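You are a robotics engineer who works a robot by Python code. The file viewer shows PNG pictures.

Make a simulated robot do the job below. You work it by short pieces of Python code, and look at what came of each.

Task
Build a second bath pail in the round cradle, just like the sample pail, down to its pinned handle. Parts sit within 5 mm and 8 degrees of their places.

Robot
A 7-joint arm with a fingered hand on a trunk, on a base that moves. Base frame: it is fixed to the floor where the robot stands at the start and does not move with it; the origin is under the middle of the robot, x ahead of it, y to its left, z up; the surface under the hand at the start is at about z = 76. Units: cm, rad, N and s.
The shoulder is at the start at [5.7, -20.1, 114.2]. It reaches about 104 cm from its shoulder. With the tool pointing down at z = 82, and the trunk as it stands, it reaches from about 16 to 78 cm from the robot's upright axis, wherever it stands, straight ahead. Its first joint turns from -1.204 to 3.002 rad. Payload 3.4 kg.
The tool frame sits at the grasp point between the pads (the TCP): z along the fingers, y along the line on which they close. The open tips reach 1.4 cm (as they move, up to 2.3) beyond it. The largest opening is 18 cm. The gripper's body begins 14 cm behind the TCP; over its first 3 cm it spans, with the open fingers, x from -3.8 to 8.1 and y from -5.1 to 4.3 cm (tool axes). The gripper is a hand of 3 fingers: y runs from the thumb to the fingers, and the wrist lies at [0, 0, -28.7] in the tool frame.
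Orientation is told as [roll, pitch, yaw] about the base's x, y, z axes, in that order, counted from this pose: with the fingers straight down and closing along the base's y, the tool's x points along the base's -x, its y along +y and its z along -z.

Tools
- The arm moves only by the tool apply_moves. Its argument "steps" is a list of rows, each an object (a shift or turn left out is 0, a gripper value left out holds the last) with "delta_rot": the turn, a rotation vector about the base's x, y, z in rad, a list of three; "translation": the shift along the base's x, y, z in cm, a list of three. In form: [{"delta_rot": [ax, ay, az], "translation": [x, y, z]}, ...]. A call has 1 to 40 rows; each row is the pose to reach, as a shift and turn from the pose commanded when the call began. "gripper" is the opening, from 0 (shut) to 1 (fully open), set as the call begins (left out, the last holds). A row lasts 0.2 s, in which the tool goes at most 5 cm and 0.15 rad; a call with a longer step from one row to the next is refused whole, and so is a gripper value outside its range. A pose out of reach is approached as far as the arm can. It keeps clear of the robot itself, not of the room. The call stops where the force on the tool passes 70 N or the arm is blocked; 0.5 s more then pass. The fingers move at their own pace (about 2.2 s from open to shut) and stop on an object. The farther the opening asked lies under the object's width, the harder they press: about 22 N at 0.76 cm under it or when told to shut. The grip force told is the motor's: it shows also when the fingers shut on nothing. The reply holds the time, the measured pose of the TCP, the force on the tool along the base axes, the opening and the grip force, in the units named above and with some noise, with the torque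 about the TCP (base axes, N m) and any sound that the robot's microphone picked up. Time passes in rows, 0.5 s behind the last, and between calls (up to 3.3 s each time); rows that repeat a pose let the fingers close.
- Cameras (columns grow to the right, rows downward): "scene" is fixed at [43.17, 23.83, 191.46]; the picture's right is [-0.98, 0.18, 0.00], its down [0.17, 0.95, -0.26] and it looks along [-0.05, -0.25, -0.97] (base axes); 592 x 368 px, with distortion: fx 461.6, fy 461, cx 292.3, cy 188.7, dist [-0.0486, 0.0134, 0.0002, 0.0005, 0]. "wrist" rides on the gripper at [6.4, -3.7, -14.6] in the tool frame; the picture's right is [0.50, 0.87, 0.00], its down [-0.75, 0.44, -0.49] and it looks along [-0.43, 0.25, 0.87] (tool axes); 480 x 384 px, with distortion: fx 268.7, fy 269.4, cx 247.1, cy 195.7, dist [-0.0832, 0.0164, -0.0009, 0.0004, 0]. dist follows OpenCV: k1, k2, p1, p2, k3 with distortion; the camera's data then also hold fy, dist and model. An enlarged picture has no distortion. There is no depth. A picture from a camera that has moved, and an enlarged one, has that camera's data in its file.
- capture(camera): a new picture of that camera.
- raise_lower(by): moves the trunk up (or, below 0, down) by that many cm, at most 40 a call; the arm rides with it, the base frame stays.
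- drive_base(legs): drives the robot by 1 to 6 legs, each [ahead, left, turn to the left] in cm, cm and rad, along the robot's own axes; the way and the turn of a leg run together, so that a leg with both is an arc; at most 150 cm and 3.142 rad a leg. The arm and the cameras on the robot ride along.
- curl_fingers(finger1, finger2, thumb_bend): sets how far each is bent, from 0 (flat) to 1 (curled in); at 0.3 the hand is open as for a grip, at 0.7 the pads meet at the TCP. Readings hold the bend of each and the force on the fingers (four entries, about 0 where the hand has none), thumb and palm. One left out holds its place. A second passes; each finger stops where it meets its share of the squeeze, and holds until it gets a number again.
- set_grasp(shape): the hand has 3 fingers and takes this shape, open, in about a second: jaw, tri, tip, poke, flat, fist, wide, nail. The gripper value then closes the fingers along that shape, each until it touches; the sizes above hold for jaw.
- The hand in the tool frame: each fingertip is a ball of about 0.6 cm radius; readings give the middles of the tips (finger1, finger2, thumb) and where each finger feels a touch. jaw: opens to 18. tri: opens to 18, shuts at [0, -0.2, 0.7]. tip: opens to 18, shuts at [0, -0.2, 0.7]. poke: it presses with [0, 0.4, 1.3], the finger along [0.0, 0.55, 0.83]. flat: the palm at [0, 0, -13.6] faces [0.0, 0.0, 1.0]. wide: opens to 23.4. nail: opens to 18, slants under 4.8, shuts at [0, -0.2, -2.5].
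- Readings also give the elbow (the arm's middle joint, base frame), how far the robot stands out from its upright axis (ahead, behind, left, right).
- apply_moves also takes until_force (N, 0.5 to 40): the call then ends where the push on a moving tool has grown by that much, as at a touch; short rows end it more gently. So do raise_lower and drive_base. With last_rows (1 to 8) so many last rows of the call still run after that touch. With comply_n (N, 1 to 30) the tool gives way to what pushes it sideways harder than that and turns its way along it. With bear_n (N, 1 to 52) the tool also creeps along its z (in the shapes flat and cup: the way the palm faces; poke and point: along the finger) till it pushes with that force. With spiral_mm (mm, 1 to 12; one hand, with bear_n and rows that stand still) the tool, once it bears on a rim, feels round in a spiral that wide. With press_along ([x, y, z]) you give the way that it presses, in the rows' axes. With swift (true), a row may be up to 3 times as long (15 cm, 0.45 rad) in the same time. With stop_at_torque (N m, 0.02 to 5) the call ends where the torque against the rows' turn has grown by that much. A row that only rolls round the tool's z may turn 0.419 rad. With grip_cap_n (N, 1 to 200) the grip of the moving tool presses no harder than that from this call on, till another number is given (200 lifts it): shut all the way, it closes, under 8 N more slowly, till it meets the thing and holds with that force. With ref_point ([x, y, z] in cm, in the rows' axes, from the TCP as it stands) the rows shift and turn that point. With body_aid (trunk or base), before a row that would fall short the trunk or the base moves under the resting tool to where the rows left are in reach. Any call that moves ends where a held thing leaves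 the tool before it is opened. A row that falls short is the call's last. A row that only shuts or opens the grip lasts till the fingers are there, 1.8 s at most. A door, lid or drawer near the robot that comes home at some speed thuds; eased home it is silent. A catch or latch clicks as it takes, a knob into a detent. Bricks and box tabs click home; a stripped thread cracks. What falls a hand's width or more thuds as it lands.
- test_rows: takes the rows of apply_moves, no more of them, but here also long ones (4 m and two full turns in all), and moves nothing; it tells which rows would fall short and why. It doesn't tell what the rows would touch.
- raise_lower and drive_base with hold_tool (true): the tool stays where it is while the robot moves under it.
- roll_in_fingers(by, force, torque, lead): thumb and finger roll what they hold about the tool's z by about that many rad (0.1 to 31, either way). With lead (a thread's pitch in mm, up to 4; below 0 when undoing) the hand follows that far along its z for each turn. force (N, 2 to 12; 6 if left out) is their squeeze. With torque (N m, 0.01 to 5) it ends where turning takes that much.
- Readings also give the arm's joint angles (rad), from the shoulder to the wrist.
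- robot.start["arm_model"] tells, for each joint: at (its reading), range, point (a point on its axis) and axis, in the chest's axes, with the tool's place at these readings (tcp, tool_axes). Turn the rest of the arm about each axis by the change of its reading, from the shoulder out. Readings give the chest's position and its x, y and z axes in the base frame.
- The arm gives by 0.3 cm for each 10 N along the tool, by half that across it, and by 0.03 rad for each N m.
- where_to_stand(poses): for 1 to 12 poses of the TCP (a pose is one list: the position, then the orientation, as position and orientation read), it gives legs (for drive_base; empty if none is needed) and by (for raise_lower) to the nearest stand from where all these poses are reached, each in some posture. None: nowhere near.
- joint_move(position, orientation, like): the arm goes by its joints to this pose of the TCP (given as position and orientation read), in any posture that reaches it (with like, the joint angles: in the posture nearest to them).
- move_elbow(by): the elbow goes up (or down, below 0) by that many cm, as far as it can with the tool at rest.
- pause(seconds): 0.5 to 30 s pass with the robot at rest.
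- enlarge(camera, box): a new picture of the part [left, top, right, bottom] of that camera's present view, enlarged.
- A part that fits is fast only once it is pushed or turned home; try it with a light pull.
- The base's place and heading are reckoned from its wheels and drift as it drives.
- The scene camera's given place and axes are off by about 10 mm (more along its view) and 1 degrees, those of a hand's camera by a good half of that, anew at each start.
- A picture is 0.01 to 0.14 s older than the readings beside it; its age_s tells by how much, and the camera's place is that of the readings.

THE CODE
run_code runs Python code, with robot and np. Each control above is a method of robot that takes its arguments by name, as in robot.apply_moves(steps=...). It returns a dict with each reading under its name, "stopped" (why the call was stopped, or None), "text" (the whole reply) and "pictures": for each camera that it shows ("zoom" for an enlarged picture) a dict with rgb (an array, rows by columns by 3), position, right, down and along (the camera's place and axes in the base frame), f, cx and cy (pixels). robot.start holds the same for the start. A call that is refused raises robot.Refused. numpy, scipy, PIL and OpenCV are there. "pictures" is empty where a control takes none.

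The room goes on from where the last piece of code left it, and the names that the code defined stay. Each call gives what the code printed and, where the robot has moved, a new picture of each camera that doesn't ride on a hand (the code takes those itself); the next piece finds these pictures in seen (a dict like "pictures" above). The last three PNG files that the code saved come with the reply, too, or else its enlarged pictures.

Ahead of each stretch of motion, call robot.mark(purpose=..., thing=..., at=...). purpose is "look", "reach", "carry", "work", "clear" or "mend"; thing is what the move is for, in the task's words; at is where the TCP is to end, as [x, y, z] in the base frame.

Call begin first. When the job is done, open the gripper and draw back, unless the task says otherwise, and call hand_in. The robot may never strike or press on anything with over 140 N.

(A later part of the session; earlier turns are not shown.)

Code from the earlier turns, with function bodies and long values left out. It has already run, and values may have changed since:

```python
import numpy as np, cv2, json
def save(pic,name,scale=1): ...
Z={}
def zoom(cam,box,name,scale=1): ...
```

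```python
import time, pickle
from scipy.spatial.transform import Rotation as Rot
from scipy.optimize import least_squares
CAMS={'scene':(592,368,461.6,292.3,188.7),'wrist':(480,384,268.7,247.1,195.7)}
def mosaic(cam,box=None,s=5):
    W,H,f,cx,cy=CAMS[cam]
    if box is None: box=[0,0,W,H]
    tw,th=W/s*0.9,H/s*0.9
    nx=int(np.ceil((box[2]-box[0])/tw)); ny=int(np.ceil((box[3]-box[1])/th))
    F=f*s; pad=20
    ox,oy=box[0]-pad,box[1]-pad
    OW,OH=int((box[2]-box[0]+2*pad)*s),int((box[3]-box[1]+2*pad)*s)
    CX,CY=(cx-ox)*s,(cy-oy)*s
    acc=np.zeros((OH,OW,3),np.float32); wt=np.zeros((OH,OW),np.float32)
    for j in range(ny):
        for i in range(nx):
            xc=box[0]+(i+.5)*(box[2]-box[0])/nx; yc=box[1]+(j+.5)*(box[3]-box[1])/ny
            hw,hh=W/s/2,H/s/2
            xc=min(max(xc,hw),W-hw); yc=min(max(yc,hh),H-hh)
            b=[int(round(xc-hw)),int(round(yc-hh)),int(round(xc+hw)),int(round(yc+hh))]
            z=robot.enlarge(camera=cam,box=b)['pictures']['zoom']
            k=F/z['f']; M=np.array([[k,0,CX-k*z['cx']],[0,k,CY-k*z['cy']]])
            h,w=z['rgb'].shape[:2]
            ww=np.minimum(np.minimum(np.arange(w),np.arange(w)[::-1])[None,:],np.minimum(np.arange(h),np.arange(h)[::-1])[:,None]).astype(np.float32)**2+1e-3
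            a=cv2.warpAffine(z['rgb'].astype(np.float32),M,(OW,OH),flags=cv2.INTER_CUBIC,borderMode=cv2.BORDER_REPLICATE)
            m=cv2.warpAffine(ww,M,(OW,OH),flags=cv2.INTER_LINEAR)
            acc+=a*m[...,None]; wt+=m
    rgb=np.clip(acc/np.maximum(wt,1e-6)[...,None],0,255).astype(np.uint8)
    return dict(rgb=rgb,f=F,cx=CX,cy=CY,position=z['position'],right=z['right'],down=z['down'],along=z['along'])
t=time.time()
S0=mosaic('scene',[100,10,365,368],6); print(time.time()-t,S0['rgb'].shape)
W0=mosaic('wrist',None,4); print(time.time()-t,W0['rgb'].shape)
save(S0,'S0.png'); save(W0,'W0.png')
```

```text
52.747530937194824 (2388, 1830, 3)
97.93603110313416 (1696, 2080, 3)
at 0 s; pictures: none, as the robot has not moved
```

View /workdir/runs/start0/S0.png

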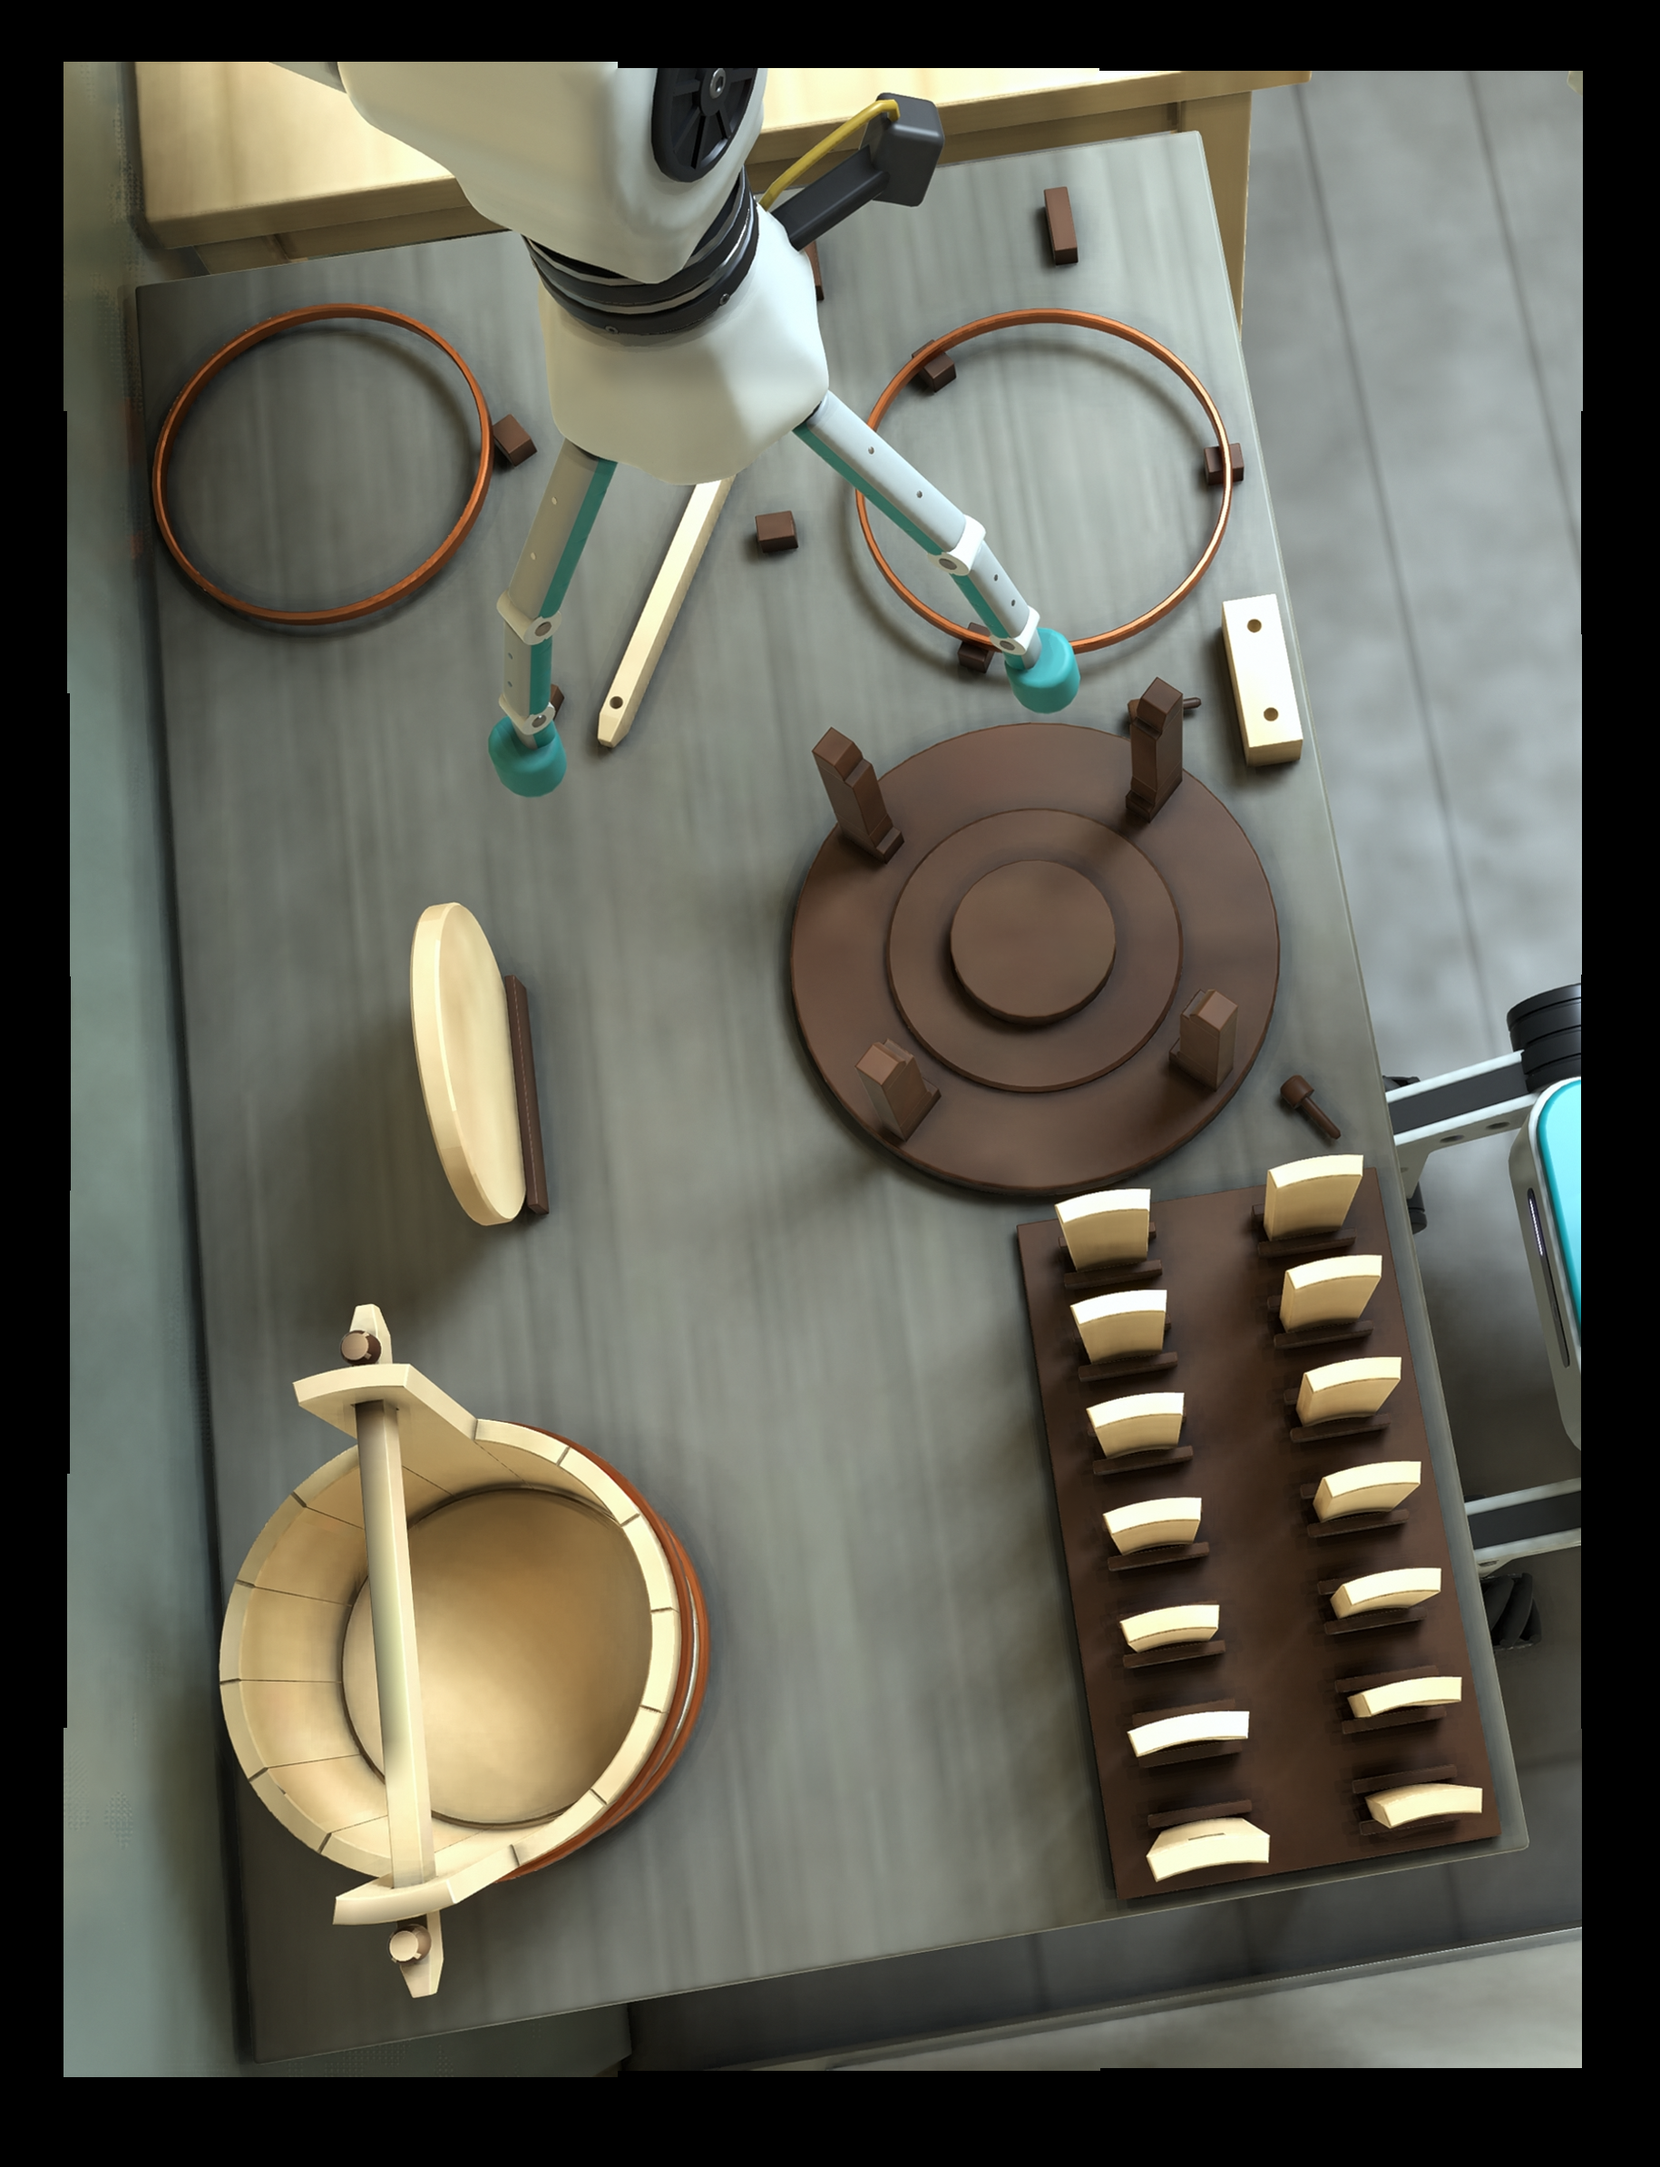

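View /workdir/runs/start0/W0.png

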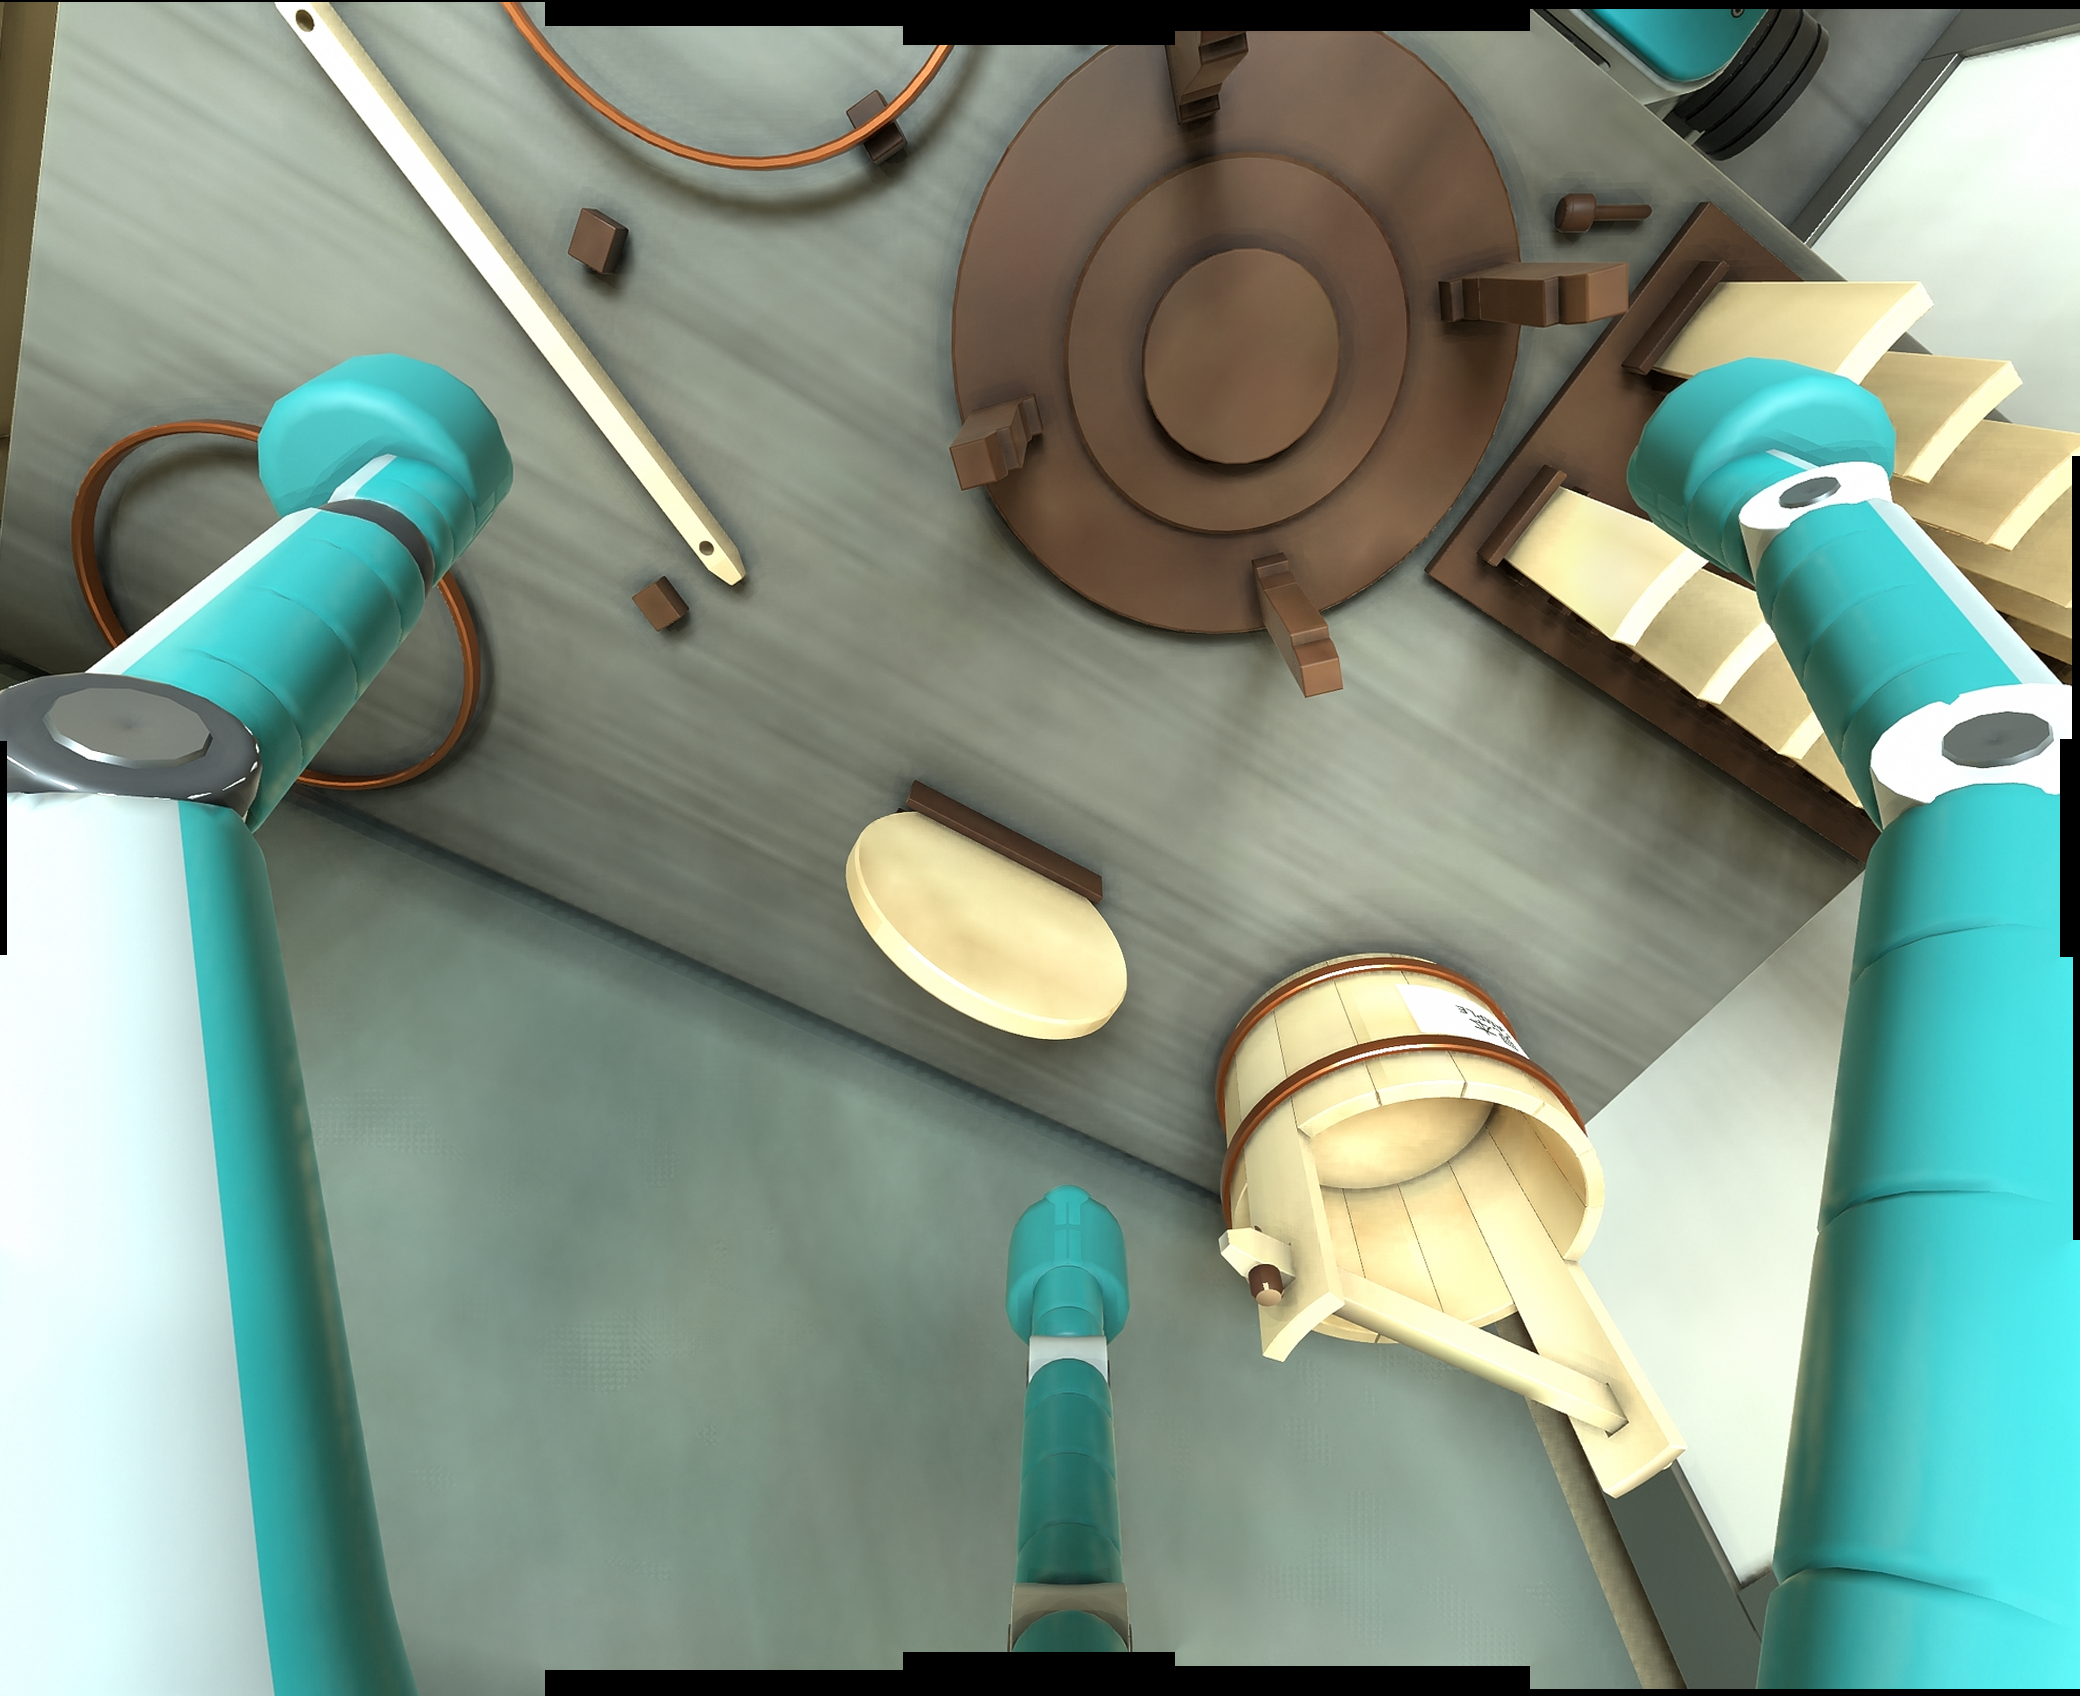

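```python
lib='''
import numpy as np, cv2, pickle
from PIL import Image, ImageDraw
from scipy.spatial.transform import Rotation as Rot
from scipy.optimize import least_squares
np.set_printoptions(precision=3,suppress=True,linewidth=150)
def camR(c):
    R=np.array([c['right'],c['down'],c['along']],float).T
    u,s,vt=np.linalg.svd(R); return u@vt
def proj(c,P):
    P=np.asarray(P,float); q=(P-c['position'])@camR(c)
    return np.stack([c['f']*q[...,0]/q[...,2]+c['cx'],c['f']*q[...,1]/q[...,2]+c['cy']],-1)
def ray(c,uv):
    uv=np.asarray(uv,float)
    d=np.stack([(uv[...,0]-c['cx'])/c['f'],(uv[...,1]-c['cy'])/c['f'],np.ones(uv.shape[:-1])],-1)@camR(c).T
    return d/np.linalg.norm(d,axis=-1,keepdims=True)
def onz(c,uv,z):
    d=ray(c,uv); t=(z-c['position'][2])/d[...,2]
    return c['position']+d*t[...,None]
def onplane(c,uv,p0,n):
    d=ray(c,uv); t=((np.asarray(p0)-c['position'])@n)/(d@n)
    return c['position']+d*t[...,None]
def tri(obs):
    A=np.zeros((3,3)); b=np.zeros(3)
    for c,uv in obs:
        d=ray(c,uv); M=np.eye(3)-np.outer(d,d); A+=M; b+=M@c['position']
    P=np.linalg.solve(A,b)
    e=[np.linalg.norm(np.cross(P-c['position'],ray(c,uv))) for c,uv in obs]
    return P,np.array(e)
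def crop(c,box,k=2,step=20,gamma=1.0,pts=None,lines=None):
    x0,y0,x1,y1=[int(v) for v in box]
    M=np.array([[k,0,-k*x0],[0,k,-k*y0]],float)
    a=cv2.warpAffine(c['rgb'],M,(int((x1-x0)*k),int((y1-y0)*k)),flags=cv2.INTER_CUBIC)
    if gamma!=1: a=(255*(a/255.)**gamma).astype(np.uint8)
    a=np.ascontiguousarray(a)
    cols=[(0,255,0),(255,0,255),(0,160,255),(255,0,0),(255,255,0)]
    if lines is not None:
        for i,L in enumerate(lines):
            q=(np.asarray(L)-[x0,y0])*k
            if np.abs(q).max()>3e4: continue
            cv2.polylines(a,[np.round(q*16).astype(np.int32)],False,cols[0] if len(lines)>5 else cols[i],1,cv2.LINE_AA,4)
    im=Image.fromarray(a); d=ImageDraw.Draw(im)
    if step:
        for x in range(int(np.ceil(x0/step)*step),x1,step):
            d.line([((x-x0)*k,0),((x-x0)*k,6)],fill=(255,255,0)); d.text(((x-x0)*k+2,6),str(x),fill=(255,255,0))
            for y in range(int(np.ceil(y0/step)*step),y1,step):
                X,Y=(x-x0)*k,(y-y0)*k; d.point([(X,Y),(X+1,Y),(X-1,Y),(X,Y+1),(X,Y-1)],fill=(0,255,255))
        for y in range(int(np.ceil(y0/step)*step),y1,step):
            d.line([(0,(y-y0)*k),(6,(y-y0)*k)],fill=(255,255,0)); d.text((8,(y-y0)*k-5),str(y),fill=(255,255,0))
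    if pts is not None:
        for p in np.reshape(pts,(-1,2)):
            X,Y=(p[0]-x0)*k,(p[1]-y0)*k; d.line([(X-4,Y),(X+4,Y)],fill=(255,0,0)); d.line([(X,Y-4),(X,Y+4)],fill=(255,0,0))
    return im
def montage(ims,n,name):
    w=max(i.width for i in ims); h=max(i.height for i in ims); m=(len(ims)+n-1)//n
    M=Image.new('RGB',(w*n+4*(n-1),h*m+4*(m-1)),(255,255,255))
    for i,im in enumerate(ims): M.paste(im,((i%n)*(w+4),(i//n)*(h+4)))
    M.save(name)
def circ(c,r,n=90,R=None):
    t=np.linspace(0,2*np.pi,n+1); p=np.stack([r*np.cos(t),r*np.sin(t),0*t],-1)
    if R is not None: p=p@R.T
    return p+np.asarray(c)
'''
open('lib.py','w').write(lib); exec(lib)
k=1830/1680
C=[('handle hole',(623.5,710.5),(706,547)),('postA',(844.5,757),(973.5,461)),('rack corner',(1030,1241),(1426,571)),('rack corner2',(1391,1183),(1703,203)),
('ped',(1046,950),(1242,356)),('pin tip',(1355,1148),(1650,211)),('ear1a',(297,1399),(1265,1353)),('ear1b',(413,1381),(1340,1296)),('ear2a',(460,1924),(1683,1452)),('ear2b',(338,1945),(1617,1496)),('pinhead',(360,1363),(1269,1297)),
('rim',(683,1627),(1465,1081)),('st1',(1379,1168),(1918,283)),('st2',(1068,1218),(1614,640)),('block',(784,531),(592,238)),('postC',(887,1077),(1324,679)),('postD',(1232,1021),(1610,290))]
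for n,s,w in C:
    P,e=tri([(S0,np.array(s)*k),(W0,w)]); print(n,P,e)
```

```text
handle hole [ 59.663 -27.991  80.812] [0.253 0.253]
postA [ 49.448 -20.061  89.979] [0.019 0.019]
rack corner [45.56  -0.537 77.205] [0.273 0.273]
rack corner2 [28.968 -0.232 76.615] [0.587 0.587]
ped [ 42.555 -13.056  80.671] [0.265 0.265]
pin tip [30.347 -2.032 77.238] [0.577 0.577]
ear1a [72.277  5.119 97.592] [0.357 0.357]
ear1b [67.828  5.288 97.967] [0.405 0.405]
ear2a [68.572 24.464 97.439] [0.087 0.087]
ear2b [72.692 24.494 97.356] [0.295 0.295]
pinhead [70.118  3.994 96.865] [0.291 0.291]
rim [62.854 14.161 84.486] [1.017 1.017]
st1 [30.828  1.634 88.949] [0.497 0.497]
st2 [43.586  1.408 89.427] [0.215 0.215]
block [ 50.795 -34.203  83.997] [0.168 0.168]
postC [49.89  -6.023 88.815] [0.066 0.066]
postD [35.518 -5.876 88.477] [0.389 0.389]
at 0 s; pictures: none, as the robot has not moved
```

```python
st=robot.start
R0=np.array([[-1,0,0],[0,1,0],[0,0,-1.]])
def toolR(o): return Rot.from_euler('xyz',o).as_matrix()@R0
def pose(r): return np.array(r['position'],float),toolR(r['orientation'])
p,R=pose(st)
tips=p+np.array(st['fingertips'])@R.T
print(tips, proj(W0,tips), proj(S0,tips))
ims=[crop(W0,[950,1150,1190,1420],2,50,pts=proj(W0,tips)),crop(S0,[1030,560,1270,830],2,50,pts=proj(S0,tips)),crop(S0,[480,640,720,910],2,50,pts=proj(S0,tips))]
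montage(ims,3,'a.png')
ims=[crop(W0,[1420,230,1660,350],3,20,.6),crop(S0,[880,790,1020,960],3,20,.6),crop(W0,[930,370,1070,510],3,20,.6),crop(S0,[1220,730,1360,920],3,20,.6)]
montage(ims,2,'b.png')
```

```text
[[ 41.295 -11.982 109.63 ]
 [ 57.985 -11.978 109.54 ]
 [ 49.58  -26.34  109.61 ]] [[1673.658  466.909]
 [1059.099 1219.413]
 [ 445.192  465.493]] [[1133.098  776.579]
 [ 612.467  864.367]
 [ 814.594  421.389]]
at 0 s; pictures: a.png, b.png
```

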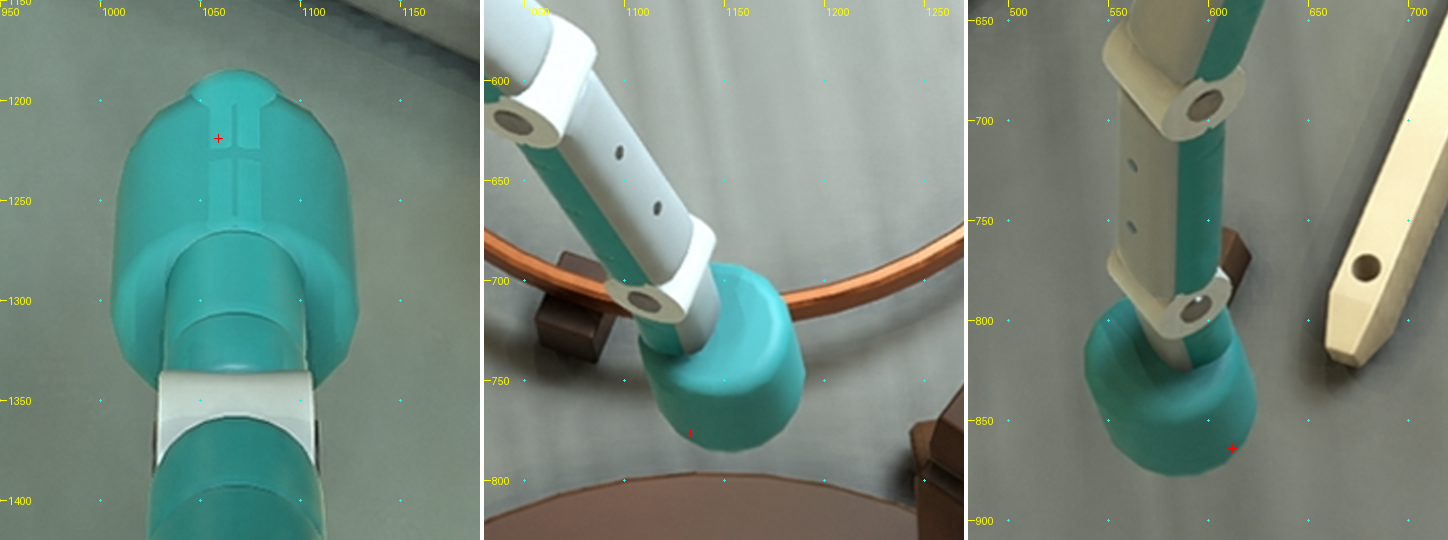

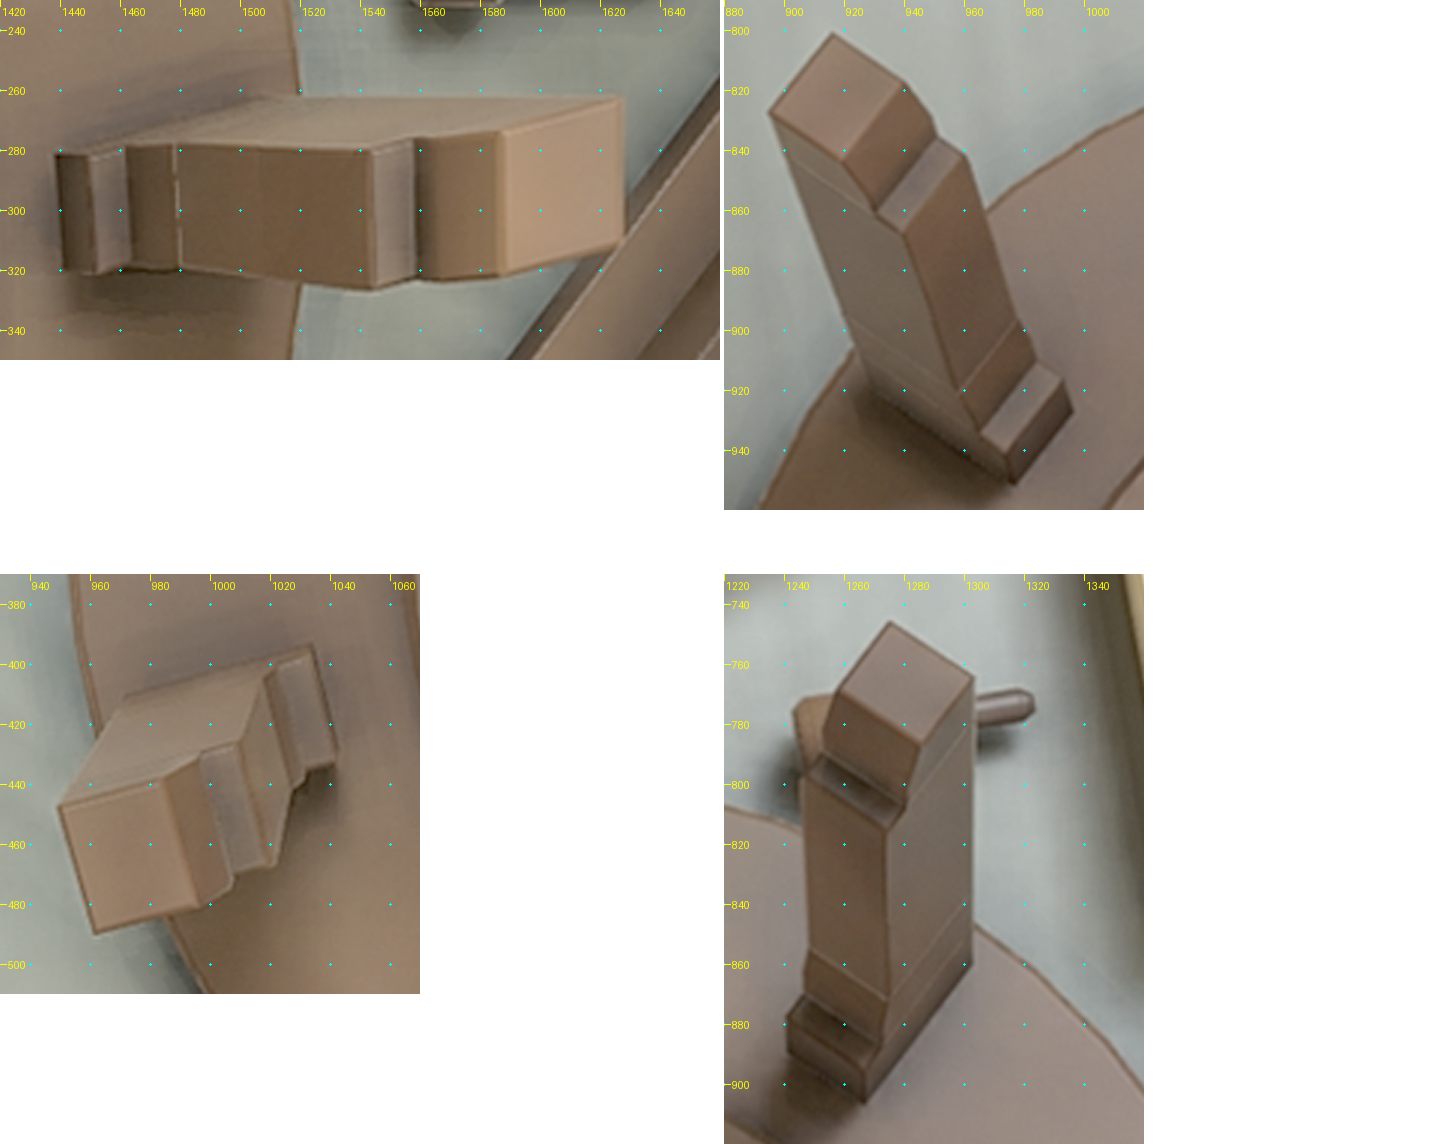

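```python
k=1830/1680
for n,s,z in [('table corner wall -y',(138,290),76),('table front -y',(1213,133),76),('table front +y',(1546,1866),76),('table wall +y',(259,2086),76),
 ('cab corner',(150,222),76),('cab corner',(150,222),85),('cab corner',(150,222),90),('cab front',(1325,75),85),('disc rail a',(520,987),78),('disc rail b',(541,1215),78),
 ('hoopS l',(155,485),76.5),('hoopS r',(498,445),76.5),('hoopS t',(350,308),77),('hoopS b',(310,632),76),('hoopL l',(866,500),78.5),('hoopL r',(1247,480),78.5),('hoopL t',(1060,312),79),('hoopL b',(1070,660),78.5),
 ('cradle l',(801,970),77),('cradle r',(1294,960),77),('ring l',(901,960),77.3),('ring r',(1195,955),77.3),('ped l',(963,950),79),('ped r',(1129,950),79),('h end',(615,750),77),('pin1',(1180,712),76.6),('pin2',(1325,1118),76.6),('block',(1278,678),79),
 ('ear pin1',(360,1363),96),('ear pin2',(410,1967),96)]:
    print(n,onz(S0,np.array(s)*k,z))
AM=st['arm_model']
def fk(q,chp=None,chR=None,allp=False):
    if chp is None: chp=np.array(st['chest position']); chR=np.array(st['chest axes']).T
    T=np.eye(4); pts=[]
    for i in range(7):
        a=np.array(AM['axis'][i]); a=a/np.linalg.norm(a); pnt=np.array(AM['point'][i])
        pts.append(chp+chR@(T[:3,:3]@pnt+T[:3,3]))
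        Ri=Rot.from_rotvec(a*(q[i]-AM['at'][i])).as_matrix(); Ti=np.eye(4); Ti[:3,:3]=Ri; Ti[:3,3]=pnt-Ri@pnt
        T=T@Ti
    p=chp+chR@(T[:3,:3]@np.array(AM['tcp'])+T[:3,3]); R=chR@T[:3,:3]@np.array(AM['tool_axes']).T
    return (p,R,np.array(pts)) if allp else (p,R)
print(fk(st['joint angles'],allp=True))
RNG=np.array(AM['range'])
def ik(p,R,q0,w=0.05,chp=None,chR=None):
    q0=np.clip(np.array(q0,float),RNG[:,0]+.01,RNG[:,1]-.01)
    def f(q):
        pp,RR=fk(q,chp,chR); u,s,vt=np.linalg.svd(RR)
        return np.r_[pp-p,30*Rot.from_matrix(u@vt@R.T).as_rotvec(),w*(q-q0)]
    s=least_squares(f,q0,bounds=(RNG[:,0],RNG[:,1])); return s.x,np.linalg.norm(s.fun[:6])
def Rdown(yaw): return toolR([0,0,yaw])
for yaw in [-np.pi/2,np.pi/2]:
    q=np.array(st['joint angles'])
    for t in np.linspace(0,1,8):
        q,e=ik(p+(np.array([65.5,-5,89])-p)*t,Rdown(yaw*t),q)
    print(yaw,q,e)
```

```text
table corner wall -y [ 82.284 -57.993  76.   ]
table front -y [ 26.273 -57.363  76.   ]
table front +y [27.739 30.524 76.   ]
table wall +y [83.584 29.604 76.   ]
cab corner [ 81.379 -61.874  76.   ]
cab corner [ 78.401 -55.193  85.   ]
cab corner [ 76.746 -51.482  90.   ]
cab front [ 21.652 -53.261  85.   ]
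disc rail a [ 66.754 -16.499  78.   ]
disc rail b [67.029 -5.486 78.   ]
hoopS l [ 82.09  -46.432  76.5  ]
hoopS r [ 64.965 -45.614  76.5  ]
hoopS t [ 71.422 -54.344  77.   ]
hoopS b [ 75.327 -37.331  76.   ]
hoopL l [ 47.147 -38.228  78.5  ]
hoopL r [ 28.552 -35.991  78.5  ]
hoopL t [ 36.087 -46.49   79.   ]
hoopL b [ 38.718 -28.065  78.5  ]
cradle l [ 53.809 -15.345  77.   ]
cradle r [ 30.805 -11.717  77.   ]
ring l [ 49.072 -14.899  77.3  ]
ring r [ 35.386 -12.692  77.3  ]
ped l [ 46.074 -14.296  79.   ]
ped r [ 38.478 -12.931  79.   ]
h end [ 61.099 -27.989  77.   ]
pin1 [ 33.827 -25.281  76.6  ]
pin2 [30.803 -3.987 76.6  ]
block [ 29.092 -25.153  79.   ]
ear pin1 [70.629  3.648 96.   ]
ear pin2 [70.952 25.581 96.   ]
(array([ 49.247, -16.225, 110.61 ]), array([[-1.   , -0.001,  0.004],
       [-0.001,  1.   , -0.004],
       [-0.004, -0.004, -1.   ]]), array([[  5.686, -12.53 , 114.189],
       [  5.68 , -20.03 , 114.188],
       [ 13.686, -28.002, 116.548],
       [ 34.174, -44.38 , 123.478],
       [ 42.317, -37.917, 129.083],
       [ 49.133, -16.105, 139.326],
       [ 49.159, -16.124, 133.828]]))
-1.5707963267948966 [ 1.745 -0.072 -2.566  0.035 -0.528  1.805  3.002] 12.154447257552286
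1.5707963267948966 [ 1.689  0.398 -1.458  1.167 -1.619  1.67   0.766] 5.074096708665204e-05
at 0 s; pictures: none, as the robot has not moved
```

```python
lib2='''
from scipy.spatial.transform import Slerp
from scipy.interpolate import PchipInterpolator
R0=np.array([[-1,0,0],[0,1,0],[0,0,-1.]])
def toolR(o): return Rot.from_euler('xyz',o).as_matrix()@R0
def toolO(R): return Rot.from_matrix(R@R0).as_euler('xyz')
def pose(r): return np.array(r['position'],float),toolR(r['orientation'])
def Rz(a): return Rot.from_rotvec([0,0,a]).as_matrix()
def Ry(a): return Rot.from_rotvec([0,a,0]).as_matrix()
def Rx(a): return Rot.from_rotvec([a,0,0]).as_matrix()
def Rv(v): return Rot.from_rotvec(v).as_matrix()
def rv(R): return Rot.from_matrix(R).as_rotvec()
def Rdown(yaw): return Rz(yaw)@R0
def unit(v): v=np.asarray(v,float); return v/np.linalg.norm(v)
def plan(p0,Rs0,wps,v=3.5,w=0.12,blend=0.0,ease=True):
    """waypoints (p,R) -> list of poses; corners rounded over 'blend' rows"""
    P=[p0]+[np.asarray(a,float) for a,b in wps]; Rr=[Rs0]+[b for a,b in wps]
    vs=v if np.ndim(v) else [v]*len(wps)
    d=[max(np.linalg.norm(P[i+1]-P[i])/vs[i],np.linalg.norm(rv(Rr[i+1]@Rr[i].T))/w,1e-4) for i in range(len(wps))]
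    s=np.r_[0,np.cumsum(d)]; L=s[-1]
    sl=Slerp(s,Rot.from_matrix(np.array(Rr))); P=np.array(P)
    if ease and L>2.5:
        n=int(np.ceil(L))+1; st=np.ones(n); st[0]=st[-1]=0.5
    else:
        n=max(1,int(np.ceil(L-1e-6))); st=np.ones(n)
    u=np.cumsum(st)/st.sum()*L
    out=[]
    for x in u:
        b=min(blend,x,L-x)
        xs=np.clip(x+np.linspace(-b,b,9),0,L) if b>1e-6 else np.array([min(x,L)])
        pp=np.stack([np.interp(xs,s,P[:,j]) for j in range(3)],-1).mean(0)
        out.append((pp,sl(xs).mean().as_matrix()))
    return out
def torows(p0,Rs0,poses):
    return [dict(translation=[float(x) for x in (a-p0)],delta_rot=[float(x) for x in rv(b@Rs0.T)]) for a,b in poses]
'''
open('lib2.py','w').write(lib2); exec(lib2)
cur=st; LOG=[]
def brief(r):
    print('t=%.1f'%r['clock'],'p',r['position'],'o',r['orientation'],'F',r['wrist_force'],'M',r['moment'],'w',r['grip_width'],'ff',r['finger_force'],r['finger forces'],'STOP:' if r['stopped'] else '',r['stopped'] or '')
    for k_ in r:
        if k_ not in st and k_!='pictures': print('   ',k_,r[k_])
def upd(r,quiet=False):
    global cur
    cur=r; LOG.append({k:v for k,v in r.items() if k!='pictures'})
    if not quiet: brief(r)
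    return r
def move(wps,v=3.5,w=0.12,blend=0.0,test=False,hold=0,ease=True,quiet=False,**kw):
    p0,Rs0=pose(cur)
    ps=plan(p0,Rs0,wps,v,w,blend,ease); ps+= [ps[-1]]*hold
    rows=torows(p0,Rs0,ps)
    if test:
        t=robot.test_rows(steps=rows[:40]); print(len(rows),t['text']); return t
    return upd(robot.apply_moves(steps=rows,**kw),quiet)
def Rpitch(tilt,yaw=0): # fingers along +x, tilted down by tilt, thumb on top
    return Rz(yaw)@Ry(-(np.pi/2-tilt))@Rdown(np.pi/2)
print(Rpitch(0.2))
V1=(np.array([52,-15,108.]),Ry(-0.12)@Rdown(0.75))
V2=(np.array([56,-13,102.]),Rpitch(np.radians(62)))
V3=(np.array([61,-11.5,92.]),Rpitch(np.radians(30)))
V4=(np.array([68,-11,83.5]),Rpitch(np.radians(11)))
q=np.array(st['joint angles'])
for a,b in plan(*pose(cur),[V1,V2,V3,V4])[::3]+[V4]:
    q,e=ik(a,b,q); print(a,q,round(e,2),fk(q,allp=True)[2][3])
move([V1,V2,V3,V4],test=True);
```

```text
[[-0.    -0.199  0.98 ]
 [-1.     0.     0.   ]
 [-0.    -0.98  -0.199]]
[ 49.814 -16.633 110.113] [ 1.973  0.771 -1.305  1.644 -1.326  2.004  2.466] 0.0 [ 34.054 -44.63  123.181]
[ 50.916 -15.81  109.048] [ 1.952  0.762 -1.292  1.675 -1.384  1.971  2.132] 0.0 [ 34.431 -44.371 122.676]
[ 52.026 -14.987 107.962] [ 1.926  0.764 -1.277  1.708 -1.435  1.925  1.796] 0.0 [ 34.576 -44.435 121.97 ]
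[ 53.604 -14.198 105.593] [ 1.909  0.774 -1.294  1.824 -1.566  1.844  1.535] 0.0 [ 34.483 -44.727 121.369]
[ 55.183 -13.408 103.225] [ 1.881  0.81  -1.316  1.947 -1.697  1.731  1.273] 0.0 [ 33.807 -45.766 120.324]
[ 57.527 -12.542  98.945] [ 1.81   0.868 -1.377  2.143 -1.984  1.565  1.242] 0.0 [ 32.717 -47.342 117.95 ]
[ 60.692 -11.593  92.617] [ 1.618  0.862 -1.511  2.335 -2.614  1.505  1.488] 0.0 [ 33.106 -47.146 112.283]
[ 66.909 -11.078  84.825] [ 2.075  0.125 -2.566  2.106 -2.862  1.513  2.581] 1.48 [ 42.327 -23.097 125.962]
[ 68.  -11.   83.5] [ 2.02   0.089 -2.566  2.036 -2.862  1.553  2.588] 2.5 [ 43.006 -21.701 123.937]
23 would fall short: row 22, 23 (row 22: joint 3, 5 at its end (1 is at the shoulder); short by 2.1 cm and 0.07 rad; another posture of the arm reaches the last pose; with body_aid the robot looks for a place from which the rows are in reach)
fingertips at the last pose, as now bent (base frame): [[67.7, -19.2, 78.8], [67.7, -2.6, 78.7], [70.4, -10.9, 92.9]]
at 0 s; pictures: scene
```

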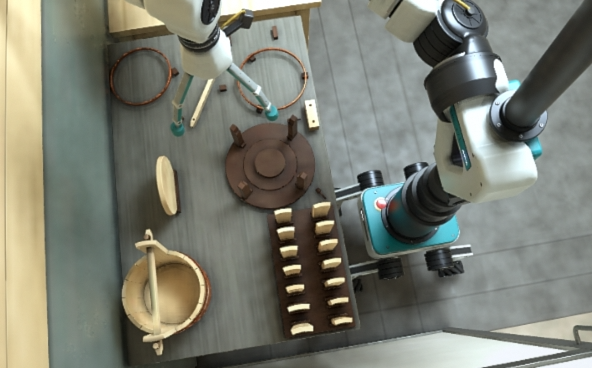

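```python
q0=np.array(st['joint angles'])
def flip(q):
    q=np.array(q); q[4]+=np.pi*(1 if q[4]<0 else -1); q[5]*=-1; q[6]+=np.pi*(1 if q[6]<0 else -1); return q
for name,V in [('V1',V1),('V2',V2),('V3',V3)]:
    qa=q0.copy()
    for a,b in plan(*pose(cur),[V])[::2]+[V]: qa,e=ik(a,b,qa)
    qb,e=ik(*V,flip(qa)); print(name,qb,e)
    for t in np.linspace(0,1,7):
        pp,RR,pts=fk(q0+(qb-q0)*t,allp=True); print('   ',pp,RR[:,2])
q=ik(*V2,flip([1.881,0.81,-1.316,1.947,-1.697,1.731,1.273]))[0]
V5=(np.array([60,-12,100.]),Rpitch(np.radians(40))); V6=(np.array([42.3,-13.5,92.]),Rpitch(np.pi/2)); V7=(np.array([42.3,-13.5,80.]),Rpitch(np.pi/2))
for a,b in plan(*V2,[V3,V4,V5,V6,V7])[::3]+[V7]:
    q,e=ik(a,b,q); print(a,q,round(e,2),fk(q,allp=True)[2][3],fk(q,allp=True)[2][5])
```

```text
V1 [ 1.957  0.802 -1.247  2.088  1.88  -1.885 -0.969] 7.514962321188384e-05
    [ 49.247 -16.225 110.61 ] [ 0.004 -0.004 -1.   ]
    [ 43.296   3.545 121.768] [-0.129  0.705 -0.697]
    [ 42.84   10.787 142.931] [-0.128  0.992 -0.021]
    [ 55.5     6.897 154.927] [0.286 0.879 0.382]
    [ 69.841   0.916 145.449] [0.743 0.663 0.092]
    [ 68.761  -4.767 122.994] [ 0.681  0.423 -0.598]
    [ 52. -15. 108.] [ 0.12  -0.    -0.993]
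V2 [ 1.832  0.868 -1.379  2.383  1.358 -1.678 -1.66 ] 7.347997424056216e-05
    [ 49.247 -16.225 110.61 ] [ 0.004 -0.004 -1.   ]
    [ 43.331   2.292 117.183] [-0.11   0.629 -0.77 ]
    [ 40.387  11.915 132.858] [-0.162  0.964 -0.211]
    [ 48.595  12.009 144.202] [0.142 0.964 0.226]
    [ 61.923   7.273 139.257] [0.61  0.781 0.134]
    [ 66.268  -0.49  120.069] [ 0.777  0.477 -0.412]
    [ 56. -13. 102.] [ 0.47   0.    -0.883]
V3 [ 1.638  0.862 -2.003  2.454  0.126 -1.51  -1.3  ] 9.737413070037451e-05
    [ 49.247 -16.225 110.61 ] [ 0.004 -0.004 -1.   ]
    [ 47.527  -0.584 107.861] [-0.029  0.47  -0.882]
    [ 45.57   11.245 111.401] [-0.053  0.833 -0.55 ]
    [ 49.093  16.159 116.093] [ 0.133  0.973 -0.187]
    [ 57.514  13.346 114.667] [ 0.509  0.859 -0.046]
    [ 63.75    3.431 104.656] [ 0.832  0.511 -0.218]
    [ 61.  -11.5  92. ] [ 0.866 -0.    -0.5  ]
[ 56.532 -12.841 100.937] [ 1.771  0.874 -1.381  2.423  1.24  -1.676 -1.639] 0.0 [ 32.669 -47.517 116.865] [ 41.566 -12.832 125.446]
[ 59.721 -11.884  94.558] [ 1.515  0.889 -1.648  2.507  0.426 -1.593 -1.507] 0.0 [ 31.954 -47.878 109.165] [ 37.147 -11.875 112.308]
[ 64.953 -11.218  87.2  ] [ 1.294  0.828 -1.874  2.216 -0.287 -1.432 -1.318] 0.0 [ 31.372 -46.282 102.28 ] [ 37.844 -11.208  96.673]
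[ 65.564 -11.305  88.525] [ 1.322  0.833 -1.855  2.23  -0.238 -1.427 -1.341] 0.0 [ 31.598 -46.42  103.104] [ 38.549 -11.295  98.263]
[ 61.037 -11.87   97.861] [ 1.588  0.886 -1.632  2.496  0.478 -1.587 -1.519] 0.0 [ 32.347 -47.791 111.143] [ 37.874 -11.862 114.835]
[ 54.429 -12.472  97.482] [ 1.234  0.719 -0.957  2.513  0.943 -2.007 -1.736] 0.32 [ 33.993 -43.393 102.207] [ 38.658 -12.367 121.328]
[ 47.203 -13.084  94.216] [ 1.323  0.779 -0.937  2.494  1.438 -2.007 -1.593] 0.0 [ 33.594 -45.211 105.37 ] [ 40.325 -13.076 122.097]
[ 42.3   -13.5    88.659] [ 1.237  0.806 -0.96   2.462  1.576 -1.979 -1.581] 0.0 [ 32.11  -45.966 103.242] [ 42.296 -13.492 117.376]
[ 42.3 -13.5  80. ] [ 1.078  0.835 -1.1    2.447  1.298 -1.865 -1.667] 0.0 [ 29.332 -46.635  99.229] [ 42.297 -13.492 108.716]
[ 42.3 -13.5  80. ] [ 1.078  0.835 -1.1    2.447  1.298 -1.865 -1.667] 0.0 [ 29.332 -46.635  99.229] [ 42.297 -13.492 108.716]
at 0 s; pictures: none, as the robot has not moved
```

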